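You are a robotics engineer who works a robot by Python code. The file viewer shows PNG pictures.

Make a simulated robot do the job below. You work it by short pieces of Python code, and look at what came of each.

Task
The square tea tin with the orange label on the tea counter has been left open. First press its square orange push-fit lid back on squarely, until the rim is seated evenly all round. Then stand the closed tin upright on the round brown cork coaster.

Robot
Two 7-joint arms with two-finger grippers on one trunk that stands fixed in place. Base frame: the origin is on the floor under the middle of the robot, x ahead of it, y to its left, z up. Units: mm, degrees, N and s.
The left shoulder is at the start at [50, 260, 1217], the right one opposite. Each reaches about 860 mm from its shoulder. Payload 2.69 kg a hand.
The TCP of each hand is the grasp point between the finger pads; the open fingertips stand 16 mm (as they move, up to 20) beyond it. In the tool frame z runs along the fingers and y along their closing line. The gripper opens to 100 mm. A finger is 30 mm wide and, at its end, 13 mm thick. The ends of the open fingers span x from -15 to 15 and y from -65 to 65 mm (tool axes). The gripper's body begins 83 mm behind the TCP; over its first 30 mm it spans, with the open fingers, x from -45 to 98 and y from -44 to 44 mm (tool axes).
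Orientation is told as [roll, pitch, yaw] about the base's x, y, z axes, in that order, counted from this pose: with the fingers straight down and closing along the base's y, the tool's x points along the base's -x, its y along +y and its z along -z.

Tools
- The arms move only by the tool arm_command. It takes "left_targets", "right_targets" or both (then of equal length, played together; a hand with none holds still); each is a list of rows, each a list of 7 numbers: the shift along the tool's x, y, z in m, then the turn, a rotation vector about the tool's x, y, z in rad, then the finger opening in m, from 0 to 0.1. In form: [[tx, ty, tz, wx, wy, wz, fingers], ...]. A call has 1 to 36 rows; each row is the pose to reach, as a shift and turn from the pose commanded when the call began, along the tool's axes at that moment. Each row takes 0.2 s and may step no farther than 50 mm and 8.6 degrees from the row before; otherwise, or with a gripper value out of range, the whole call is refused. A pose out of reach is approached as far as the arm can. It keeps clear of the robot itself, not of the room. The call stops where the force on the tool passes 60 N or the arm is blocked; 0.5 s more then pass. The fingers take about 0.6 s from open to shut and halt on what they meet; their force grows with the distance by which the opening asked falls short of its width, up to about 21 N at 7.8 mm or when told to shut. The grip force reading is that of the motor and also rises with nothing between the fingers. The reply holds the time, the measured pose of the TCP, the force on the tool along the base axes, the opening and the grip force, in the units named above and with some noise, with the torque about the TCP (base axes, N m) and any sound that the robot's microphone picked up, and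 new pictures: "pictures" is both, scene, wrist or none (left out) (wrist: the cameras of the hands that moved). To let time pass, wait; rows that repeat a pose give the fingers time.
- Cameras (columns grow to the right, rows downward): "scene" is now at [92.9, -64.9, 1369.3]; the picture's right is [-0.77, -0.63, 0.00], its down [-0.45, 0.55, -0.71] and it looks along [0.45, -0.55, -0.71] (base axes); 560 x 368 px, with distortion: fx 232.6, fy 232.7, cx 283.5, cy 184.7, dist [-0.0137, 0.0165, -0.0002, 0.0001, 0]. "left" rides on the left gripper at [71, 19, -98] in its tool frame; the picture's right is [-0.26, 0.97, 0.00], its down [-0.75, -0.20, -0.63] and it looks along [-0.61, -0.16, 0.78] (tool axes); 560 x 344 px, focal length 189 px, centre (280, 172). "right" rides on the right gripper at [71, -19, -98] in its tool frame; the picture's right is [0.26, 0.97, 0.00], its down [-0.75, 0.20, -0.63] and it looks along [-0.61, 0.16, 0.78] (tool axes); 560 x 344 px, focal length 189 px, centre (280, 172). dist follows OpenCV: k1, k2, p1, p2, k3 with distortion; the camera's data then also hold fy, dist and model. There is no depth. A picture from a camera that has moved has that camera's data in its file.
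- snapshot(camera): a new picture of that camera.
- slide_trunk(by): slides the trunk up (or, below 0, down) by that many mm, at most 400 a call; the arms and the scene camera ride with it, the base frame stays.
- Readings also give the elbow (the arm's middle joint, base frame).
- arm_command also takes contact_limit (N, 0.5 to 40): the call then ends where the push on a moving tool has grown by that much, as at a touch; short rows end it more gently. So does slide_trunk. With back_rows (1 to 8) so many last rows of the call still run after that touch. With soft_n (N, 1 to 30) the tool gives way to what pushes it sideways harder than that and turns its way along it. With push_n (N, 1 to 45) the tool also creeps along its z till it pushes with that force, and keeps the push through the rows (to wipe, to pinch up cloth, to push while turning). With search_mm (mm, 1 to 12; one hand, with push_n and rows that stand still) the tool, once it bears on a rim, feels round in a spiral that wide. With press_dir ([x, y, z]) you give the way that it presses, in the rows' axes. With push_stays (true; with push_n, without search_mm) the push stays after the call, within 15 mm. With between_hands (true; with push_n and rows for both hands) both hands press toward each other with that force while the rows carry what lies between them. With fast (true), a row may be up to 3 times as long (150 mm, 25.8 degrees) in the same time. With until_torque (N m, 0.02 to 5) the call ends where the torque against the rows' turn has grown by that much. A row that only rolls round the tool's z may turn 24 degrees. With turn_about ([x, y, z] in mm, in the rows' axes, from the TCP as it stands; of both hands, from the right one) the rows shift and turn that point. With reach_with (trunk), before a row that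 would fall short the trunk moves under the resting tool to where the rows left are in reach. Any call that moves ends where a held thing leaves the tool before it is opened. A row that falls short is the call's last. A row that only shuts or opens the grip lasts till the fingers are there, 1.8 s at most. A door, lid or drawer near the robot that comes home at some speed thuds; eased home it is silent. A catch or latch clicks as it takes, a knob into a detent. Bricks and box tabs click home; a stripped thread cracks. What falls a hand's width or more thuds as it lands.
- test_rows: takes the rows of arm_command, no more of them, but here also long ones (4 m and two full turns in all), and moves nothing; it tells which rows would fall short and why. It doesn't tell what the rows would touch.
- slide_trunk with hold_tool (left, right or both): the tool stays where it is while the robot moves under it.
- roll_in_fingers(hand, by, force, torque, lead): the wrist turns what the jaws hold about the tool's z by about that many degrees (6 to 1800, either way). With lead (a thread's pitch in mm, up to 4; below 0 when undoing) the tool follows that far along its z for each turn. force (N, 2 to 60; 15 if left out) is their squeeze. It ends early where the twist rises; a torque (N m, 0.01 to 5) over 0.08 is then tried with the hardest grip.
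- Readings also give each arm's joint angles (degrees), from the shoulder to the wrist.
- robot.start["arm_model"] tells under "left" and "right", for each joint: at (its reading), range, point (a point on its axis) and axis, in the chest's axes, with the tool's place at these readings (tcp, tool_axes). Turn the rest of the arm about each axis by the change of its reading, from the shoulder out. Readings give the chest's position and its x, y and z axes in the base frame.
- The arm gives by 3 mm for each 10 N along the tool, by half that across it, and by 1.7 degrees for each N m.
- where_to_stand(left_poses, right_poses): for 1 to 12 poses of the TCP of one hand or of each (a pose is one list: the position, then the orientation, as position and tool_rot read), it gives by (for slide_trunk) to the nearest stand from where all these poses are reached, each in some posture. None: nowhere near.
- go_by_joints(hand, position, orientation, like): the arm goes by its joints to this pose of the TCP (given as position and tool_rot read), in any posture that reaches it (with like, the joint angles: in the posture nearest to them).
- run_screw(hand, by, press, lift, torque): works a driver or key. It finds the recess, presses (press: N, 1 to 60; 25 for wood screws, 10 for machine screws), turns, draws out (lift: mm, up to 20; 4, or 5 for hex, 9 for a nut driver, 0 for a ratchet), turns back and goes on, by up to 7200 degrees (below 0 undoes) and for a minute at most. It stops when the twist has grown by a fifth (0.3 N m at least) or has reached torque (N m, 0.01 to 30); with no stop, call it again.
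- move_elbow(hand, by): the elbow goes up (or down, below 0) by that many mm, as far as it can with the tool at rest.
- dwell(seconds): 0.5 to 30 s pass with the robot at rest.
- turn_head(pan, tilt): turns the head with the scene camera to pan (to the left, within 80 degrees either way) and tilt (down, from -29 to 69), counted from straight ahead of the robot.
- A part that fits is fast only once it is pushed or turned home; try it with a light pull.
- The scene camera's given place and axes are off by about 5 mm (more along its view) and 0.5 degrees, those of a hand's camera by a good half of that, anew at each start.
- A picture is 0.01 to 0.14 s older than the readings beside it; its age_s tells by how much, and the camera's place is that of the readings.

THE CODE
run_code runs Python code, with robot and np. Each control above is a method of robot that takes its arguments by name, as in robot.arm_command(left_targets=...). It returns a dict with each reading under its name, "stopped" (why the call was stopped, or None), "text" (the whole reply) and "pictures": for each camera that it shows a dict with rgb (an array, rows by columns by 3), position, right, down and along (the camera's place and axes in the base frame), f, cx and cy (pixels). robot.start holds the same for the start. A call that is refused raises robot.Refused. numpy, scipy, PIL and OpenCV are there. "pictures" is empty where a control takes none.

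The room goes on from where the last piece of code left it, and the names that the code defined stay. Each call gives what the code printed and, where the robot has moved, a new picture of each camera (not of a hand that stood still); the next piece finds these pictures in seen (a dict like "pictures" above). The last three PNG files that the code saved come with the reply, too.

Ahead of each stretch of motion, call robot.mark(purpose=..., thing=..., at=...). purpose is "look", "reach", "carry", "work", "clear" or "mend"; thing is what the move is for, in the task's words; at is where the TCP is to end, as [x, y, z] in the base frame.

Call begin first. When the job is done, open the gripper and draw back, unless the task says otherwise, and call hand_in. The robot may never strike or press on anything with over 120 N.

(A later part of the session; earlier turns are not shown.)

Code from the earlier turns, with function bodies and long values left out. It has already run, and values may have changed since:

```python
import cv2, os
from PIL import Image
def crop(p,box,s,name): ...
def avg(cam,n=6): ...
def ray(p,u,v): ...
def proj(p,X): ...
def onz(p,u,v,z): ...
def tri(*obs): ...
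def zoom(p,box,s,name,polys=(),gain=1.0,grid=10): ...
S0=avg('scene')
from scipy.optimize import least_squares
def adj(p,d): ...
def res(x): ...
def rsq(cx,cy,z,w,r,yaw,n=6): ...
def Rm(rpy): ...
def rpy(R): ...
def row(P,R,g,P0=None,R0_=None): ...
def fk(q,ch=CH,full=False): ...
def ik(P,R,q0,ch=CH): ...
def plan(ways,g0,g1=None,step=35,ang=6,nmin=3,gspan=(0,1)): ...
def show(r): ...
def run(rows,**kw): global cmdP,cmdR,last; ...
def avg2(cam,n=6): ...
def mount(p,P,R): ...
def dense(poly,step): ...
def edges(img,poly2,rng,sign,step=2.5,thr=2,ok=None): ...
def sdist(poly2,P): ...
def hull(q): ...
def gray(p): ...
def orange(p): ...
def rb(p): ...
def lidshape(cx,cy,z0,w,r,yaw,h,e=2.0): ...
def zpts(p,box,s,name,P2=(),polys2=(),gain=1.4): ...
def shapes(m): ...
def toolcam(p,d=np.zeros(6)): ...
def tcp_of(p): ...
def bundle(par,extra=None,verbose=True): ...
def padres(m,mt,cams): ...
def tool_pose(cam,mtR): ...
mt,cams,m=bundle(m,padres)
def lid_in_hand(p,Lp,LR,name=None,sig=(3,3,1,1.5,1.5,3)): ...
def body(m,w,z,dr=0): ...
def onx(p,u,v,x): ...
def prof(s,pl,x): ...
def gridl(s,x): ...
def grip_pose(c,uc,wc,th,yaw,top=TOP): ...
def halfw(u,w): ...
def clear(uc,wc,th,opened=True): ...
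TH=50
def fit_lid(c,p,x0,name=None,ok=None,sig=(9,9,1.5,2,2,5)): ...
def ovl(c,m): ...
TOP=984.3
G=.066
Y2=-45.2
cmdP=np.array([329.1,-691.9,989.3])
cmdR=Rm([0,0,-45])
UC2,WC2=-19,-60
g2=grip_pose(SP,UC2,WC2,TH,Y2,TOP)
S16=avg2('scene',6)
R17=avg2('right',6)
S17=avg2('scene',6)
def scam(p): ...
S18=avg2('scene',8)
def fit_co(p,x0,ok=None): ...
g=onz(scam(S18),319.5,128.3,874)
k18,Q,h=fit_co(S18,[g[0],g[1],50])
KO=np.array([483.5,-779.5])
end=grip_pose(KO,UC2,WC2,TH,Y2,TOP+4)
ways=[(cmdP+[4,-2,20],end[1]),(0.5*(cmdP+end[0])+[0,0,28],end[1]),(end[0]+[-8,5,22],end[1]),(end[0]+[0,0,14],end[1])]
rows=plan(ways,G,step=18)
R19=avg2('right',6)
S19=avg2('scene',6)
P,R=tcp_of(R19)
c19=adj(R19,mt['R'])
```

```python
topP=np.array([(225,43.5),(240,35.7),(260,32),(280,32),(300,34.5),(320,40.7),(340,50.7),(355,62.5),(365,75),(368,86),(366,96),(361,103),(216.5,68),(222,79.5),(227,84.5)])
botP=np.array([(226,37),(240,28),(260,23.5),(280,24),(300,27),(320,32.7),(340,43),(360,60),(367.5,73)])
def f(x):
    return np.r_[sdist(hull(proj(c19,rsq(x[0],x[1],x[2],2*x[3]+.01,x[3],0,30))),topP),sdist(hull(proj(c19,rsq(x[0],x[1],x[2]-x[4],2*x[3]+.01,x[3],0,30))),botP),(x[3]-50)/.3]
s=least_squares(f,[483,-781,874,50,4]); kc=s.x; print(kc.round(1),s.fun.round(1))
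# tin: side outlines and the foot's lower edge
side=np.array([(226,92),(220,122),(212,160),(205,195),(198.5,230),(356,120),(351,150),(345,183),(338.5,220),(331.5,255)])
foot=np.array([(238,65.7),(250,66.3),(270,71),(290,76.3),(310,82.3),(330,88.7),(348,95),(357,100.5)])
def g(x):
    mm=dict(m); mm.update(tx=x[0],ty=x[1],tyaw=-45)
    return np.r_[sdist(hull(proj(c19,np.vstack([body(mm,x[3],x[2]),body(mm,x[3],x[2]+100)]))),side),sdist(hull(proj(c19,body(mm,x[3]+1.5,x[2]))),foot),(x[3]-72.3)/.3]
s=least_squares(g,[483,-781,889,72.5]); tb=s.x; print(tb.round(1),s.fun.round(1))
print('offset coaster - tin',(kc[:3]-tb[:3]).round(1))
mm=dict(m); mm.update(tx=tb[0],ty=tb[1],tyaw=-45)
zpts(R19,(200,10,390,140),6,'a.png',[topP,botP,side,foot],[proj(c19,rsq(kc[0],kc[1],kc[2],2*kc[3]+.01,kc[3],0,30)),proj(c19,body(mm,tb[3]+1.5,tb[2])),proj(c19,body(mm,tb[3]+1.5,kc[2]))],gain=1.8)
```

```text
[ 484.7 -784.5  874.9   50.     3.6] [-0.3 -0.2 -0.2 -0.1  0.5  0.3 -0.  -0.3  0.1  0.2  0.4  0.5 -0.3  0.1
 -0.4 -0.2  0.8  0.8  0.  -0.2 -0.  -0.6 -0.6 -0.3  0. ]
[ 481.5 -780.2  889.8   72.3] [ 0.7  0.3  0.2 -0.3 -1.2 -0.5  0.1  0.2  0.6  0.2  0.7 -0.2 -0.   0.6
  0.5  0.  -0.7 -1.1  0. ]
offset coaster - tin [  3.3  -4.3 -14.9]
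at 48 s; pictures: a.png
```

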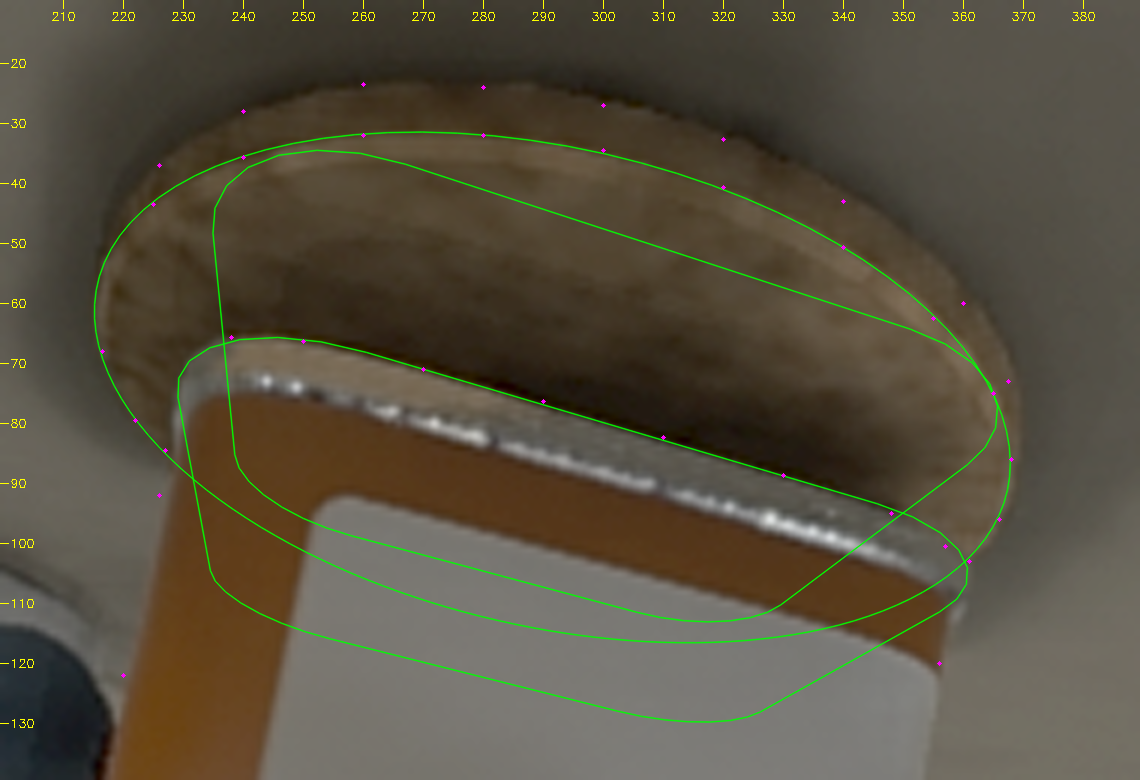

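```python
Pb=cmdP.copy(); Rb=cmdR.copy(); dxy=np.array([3.0,-3.3])
rows=[row(Pb+np.r_[dxy*k,-d],Rb,G) for k,d in((.5,3),(.9,7),(1,10),(1,12.5),(1,15),(1,17),(1,19),(1,21))]
r=run(rows,contact_limit=4)
R20=avg2('right',6); S20=avg2('scene',6); P,R=tcp_of(R20); print(P.round(1),rpy(R).round(2))
zoom(R20,(150,20,430,320),4,'a.png',gain=1.7)
zoom(S20,(285,75,385,175),10,'c.png',gain=1.6)
```

```text
{'stopped': "stopped in row 6 (right hand): the force on the tool changed by as much as was asked; the commanded pose now lies on the row's line, as far along as the tool got", 'time_s': 49.4, 'right_position': [485.1, -783.5, 917.3], 'right_tool_rot': [0.0, -49.9, -44.9], 'right_contact_force': [-0.2, 0.1, -2.3], 'right_wrist_torque': [0.0, -0.05, 0.0], 'right_gripper_width': 82.9, 'right_finger_force': 19.7, 'right_joint angles': [73.6, 84.1, -101.3, 72.2, -137.7, 29.2, -107.3], 'right_elbow': [99.0, -587.5, 1190.0], "right joints allow a turn about the tool's z of": [280.0, -70.0], 'chest position': [-1.2, -0.4, 1209.7]}
["stopped in row 6 (right hand): the force on the tool changed by as much as was asked; the commanded pose now lies on the row's line, as far along as the tool got"]
cmd [ 485.1 -783.5  917.3] [ -0.  -49.9 -44.9]
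[ 484.9 -781.8  917.1] [ -0.08 -49.97 -44.9 ]
at 49 s; pictures: scene, right, a.png, c.png
```

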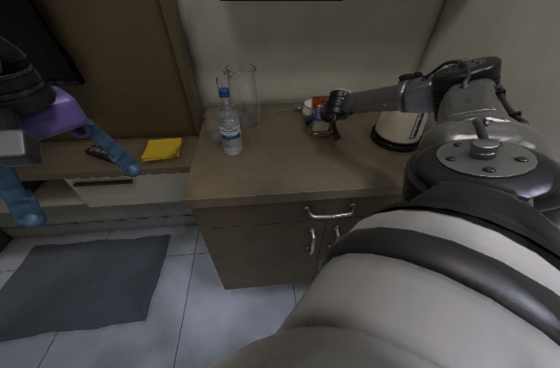

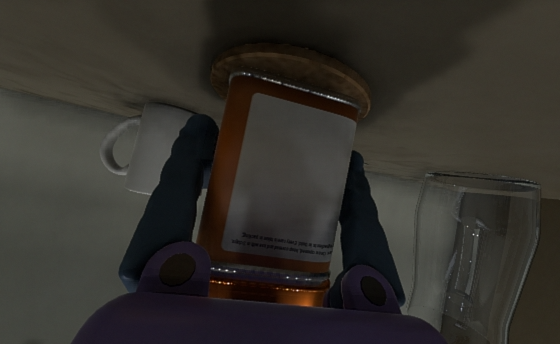

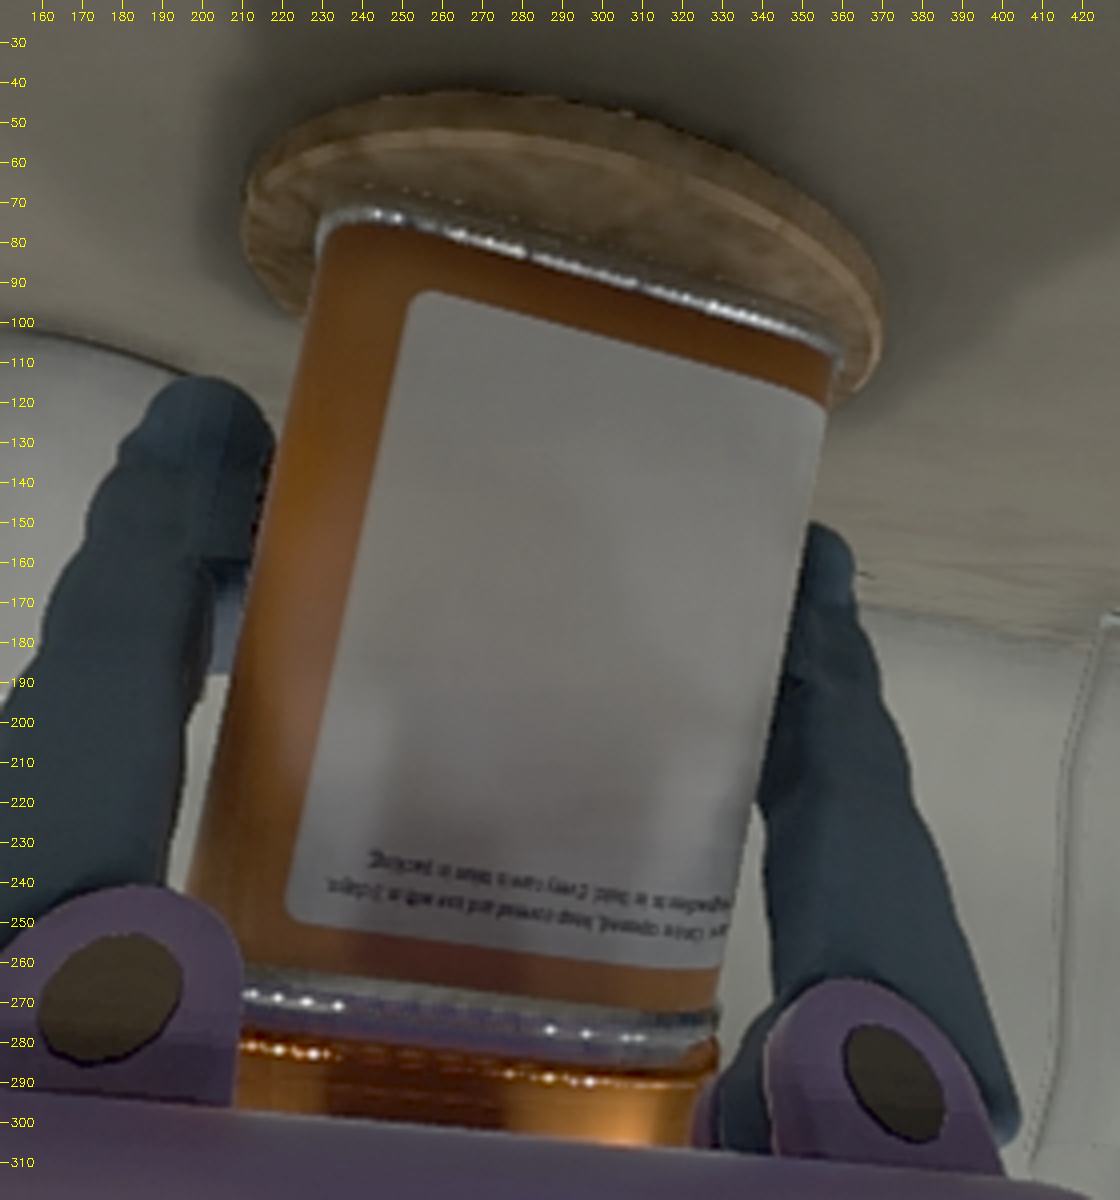

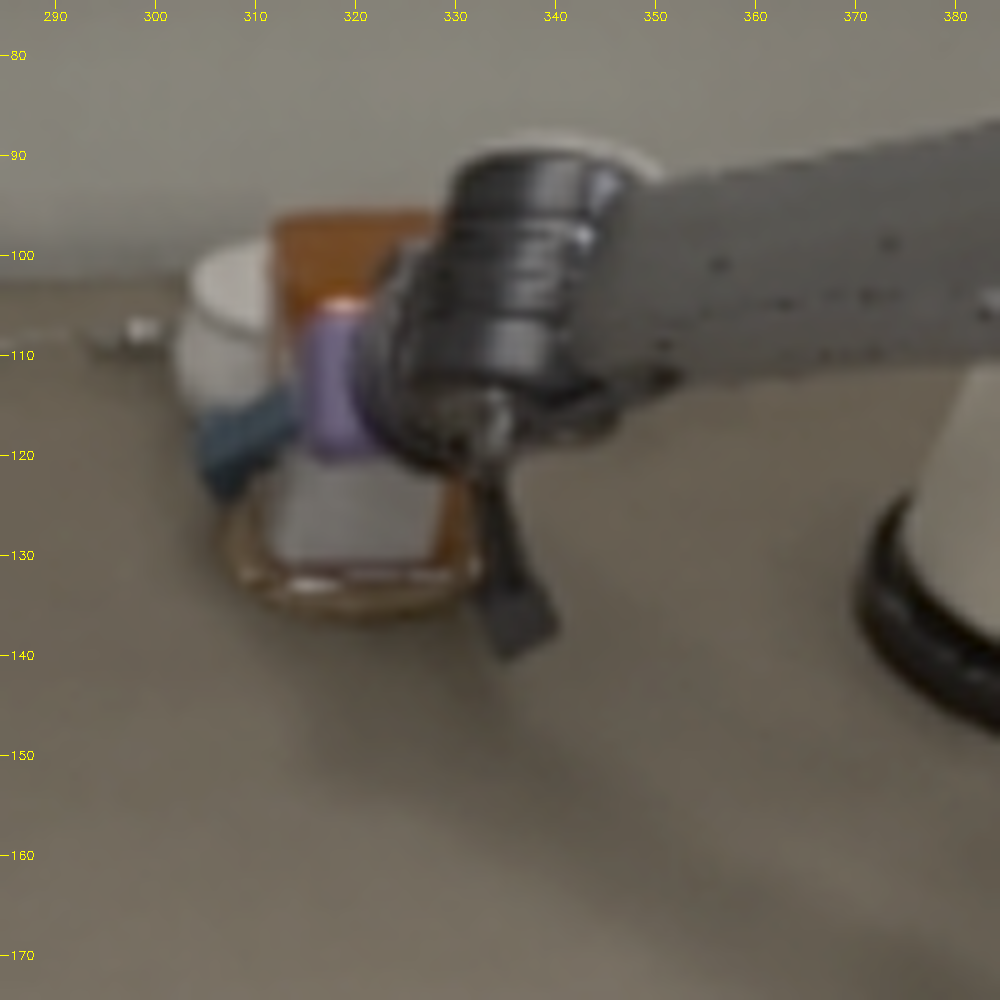

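```python
cmdP=np.array([484.9,-781.8,917.0]); cmdR=Rm([0,-50,-45.2])
f=np.array([np.cos(np.radians(Y2)),np.sin(np.radians(Y2)),0])
ways=[(cmdP-40*f+[0,0,12],cmdR),(cmdP-95*f+[0,0,40],cmdR),(cmdP-150*f+[0,0,85],Rm([0,-45,-45.2]))]
rows=[row(cmdP-[0,0,.7],cmdR,.1)]+plan(ways,.1,step=22)
print(robot.test_rows(right_targets=rows)['text'])
robot.mark(purpose='clear',thing='closed tea tin',at=[round(float(v)) for v in ways[-1][0]])
r=run(rows)
R21=avg2('right',8); S21=avg2('scene',8)
zoom(R21,(200,50,360,200),7,'a.png',gain=1.7)
zoom(S21,(195,55,445,190),5,'c.png',gain=1.5)
```

```text
every row is in reach
{'stopped': None, 'time_s': 52.5, 'right_position': [379.3, -676.3, 1001.9], 'right_tool_rot': [-0.2, -45.1, -44.8], 'right_contact_force': [-0.5, -0.3, 0.8], 'right_wrist_torque': [0.04, 0.01, 0.0], 'right_gripper_width': 100.2, 'right_finger_force': 0.1, 'right_joint angles': [77.7, 108.4, -92.8, 113.0, -135.9, 51.6, -109.4], 'right_elbow': [-32.2, -577.5, 1227.5], "right joints allow a turn about the tool's z of": [320.0, -70.0], 'chest position': [0.3, -1.0, 1212.9]}
cmd [ 379.2 -675.4 1002. ] [  0.  -45.  -45.2]
at 52 s; pictures: scene, right, a.png, c.png
```

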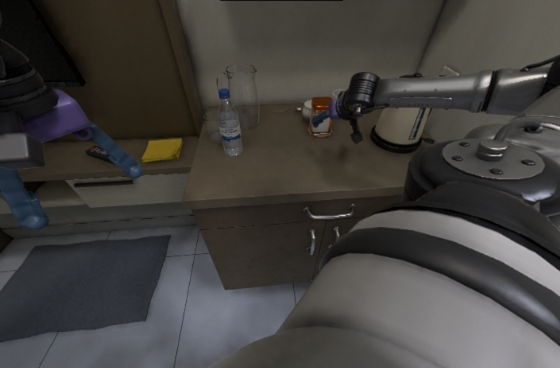

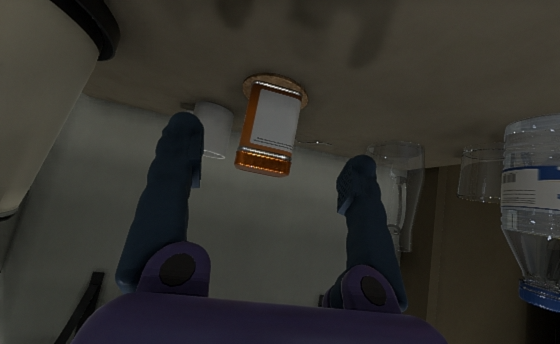

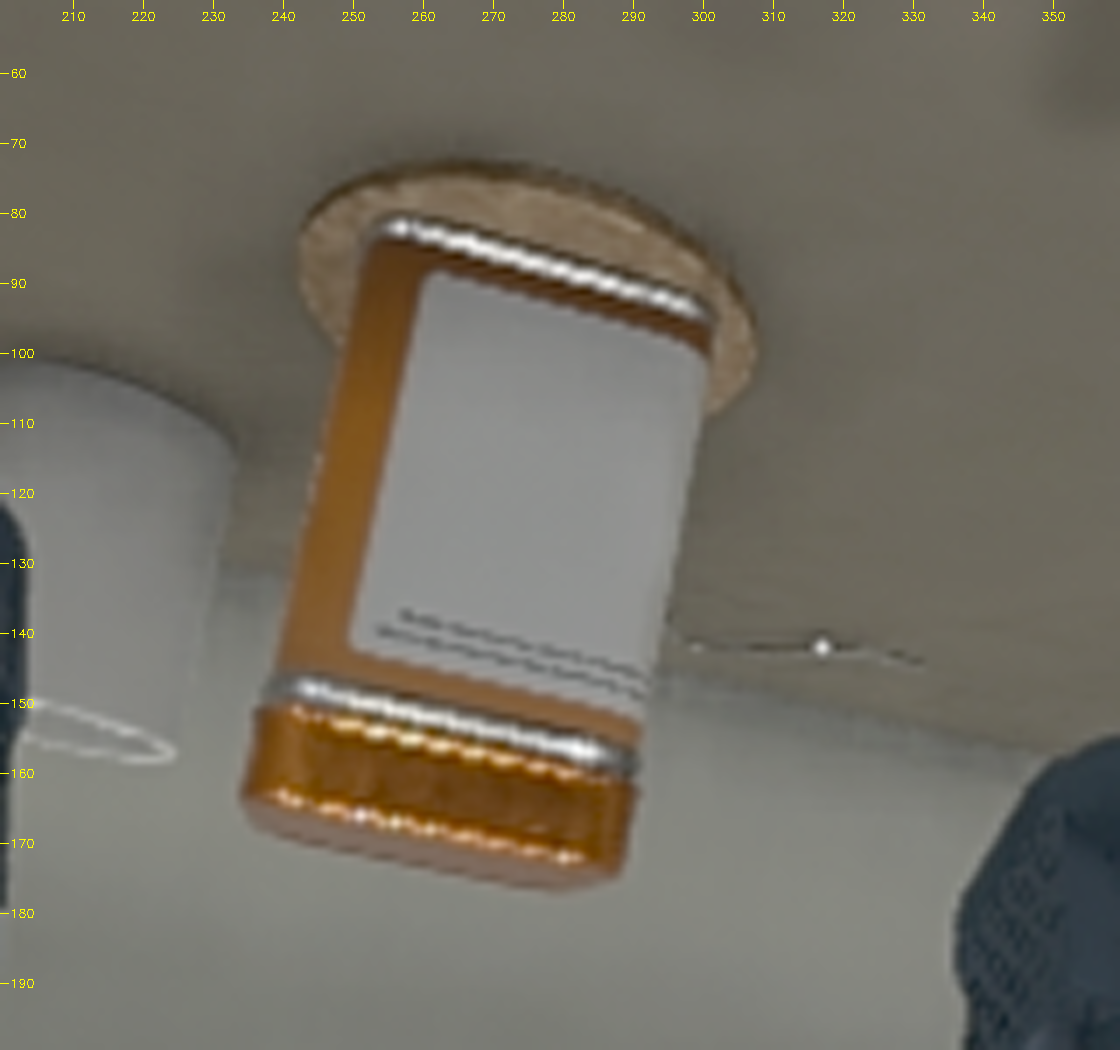

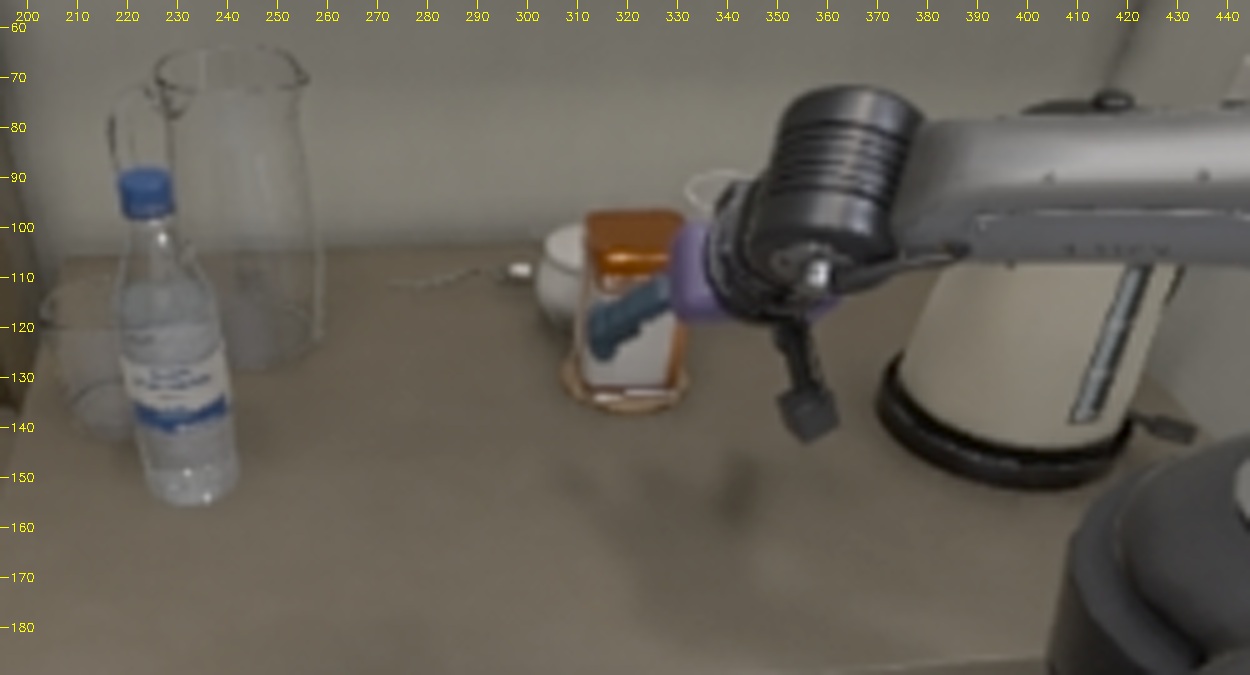

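Request:
hand_in()

```text
Handed in.
```

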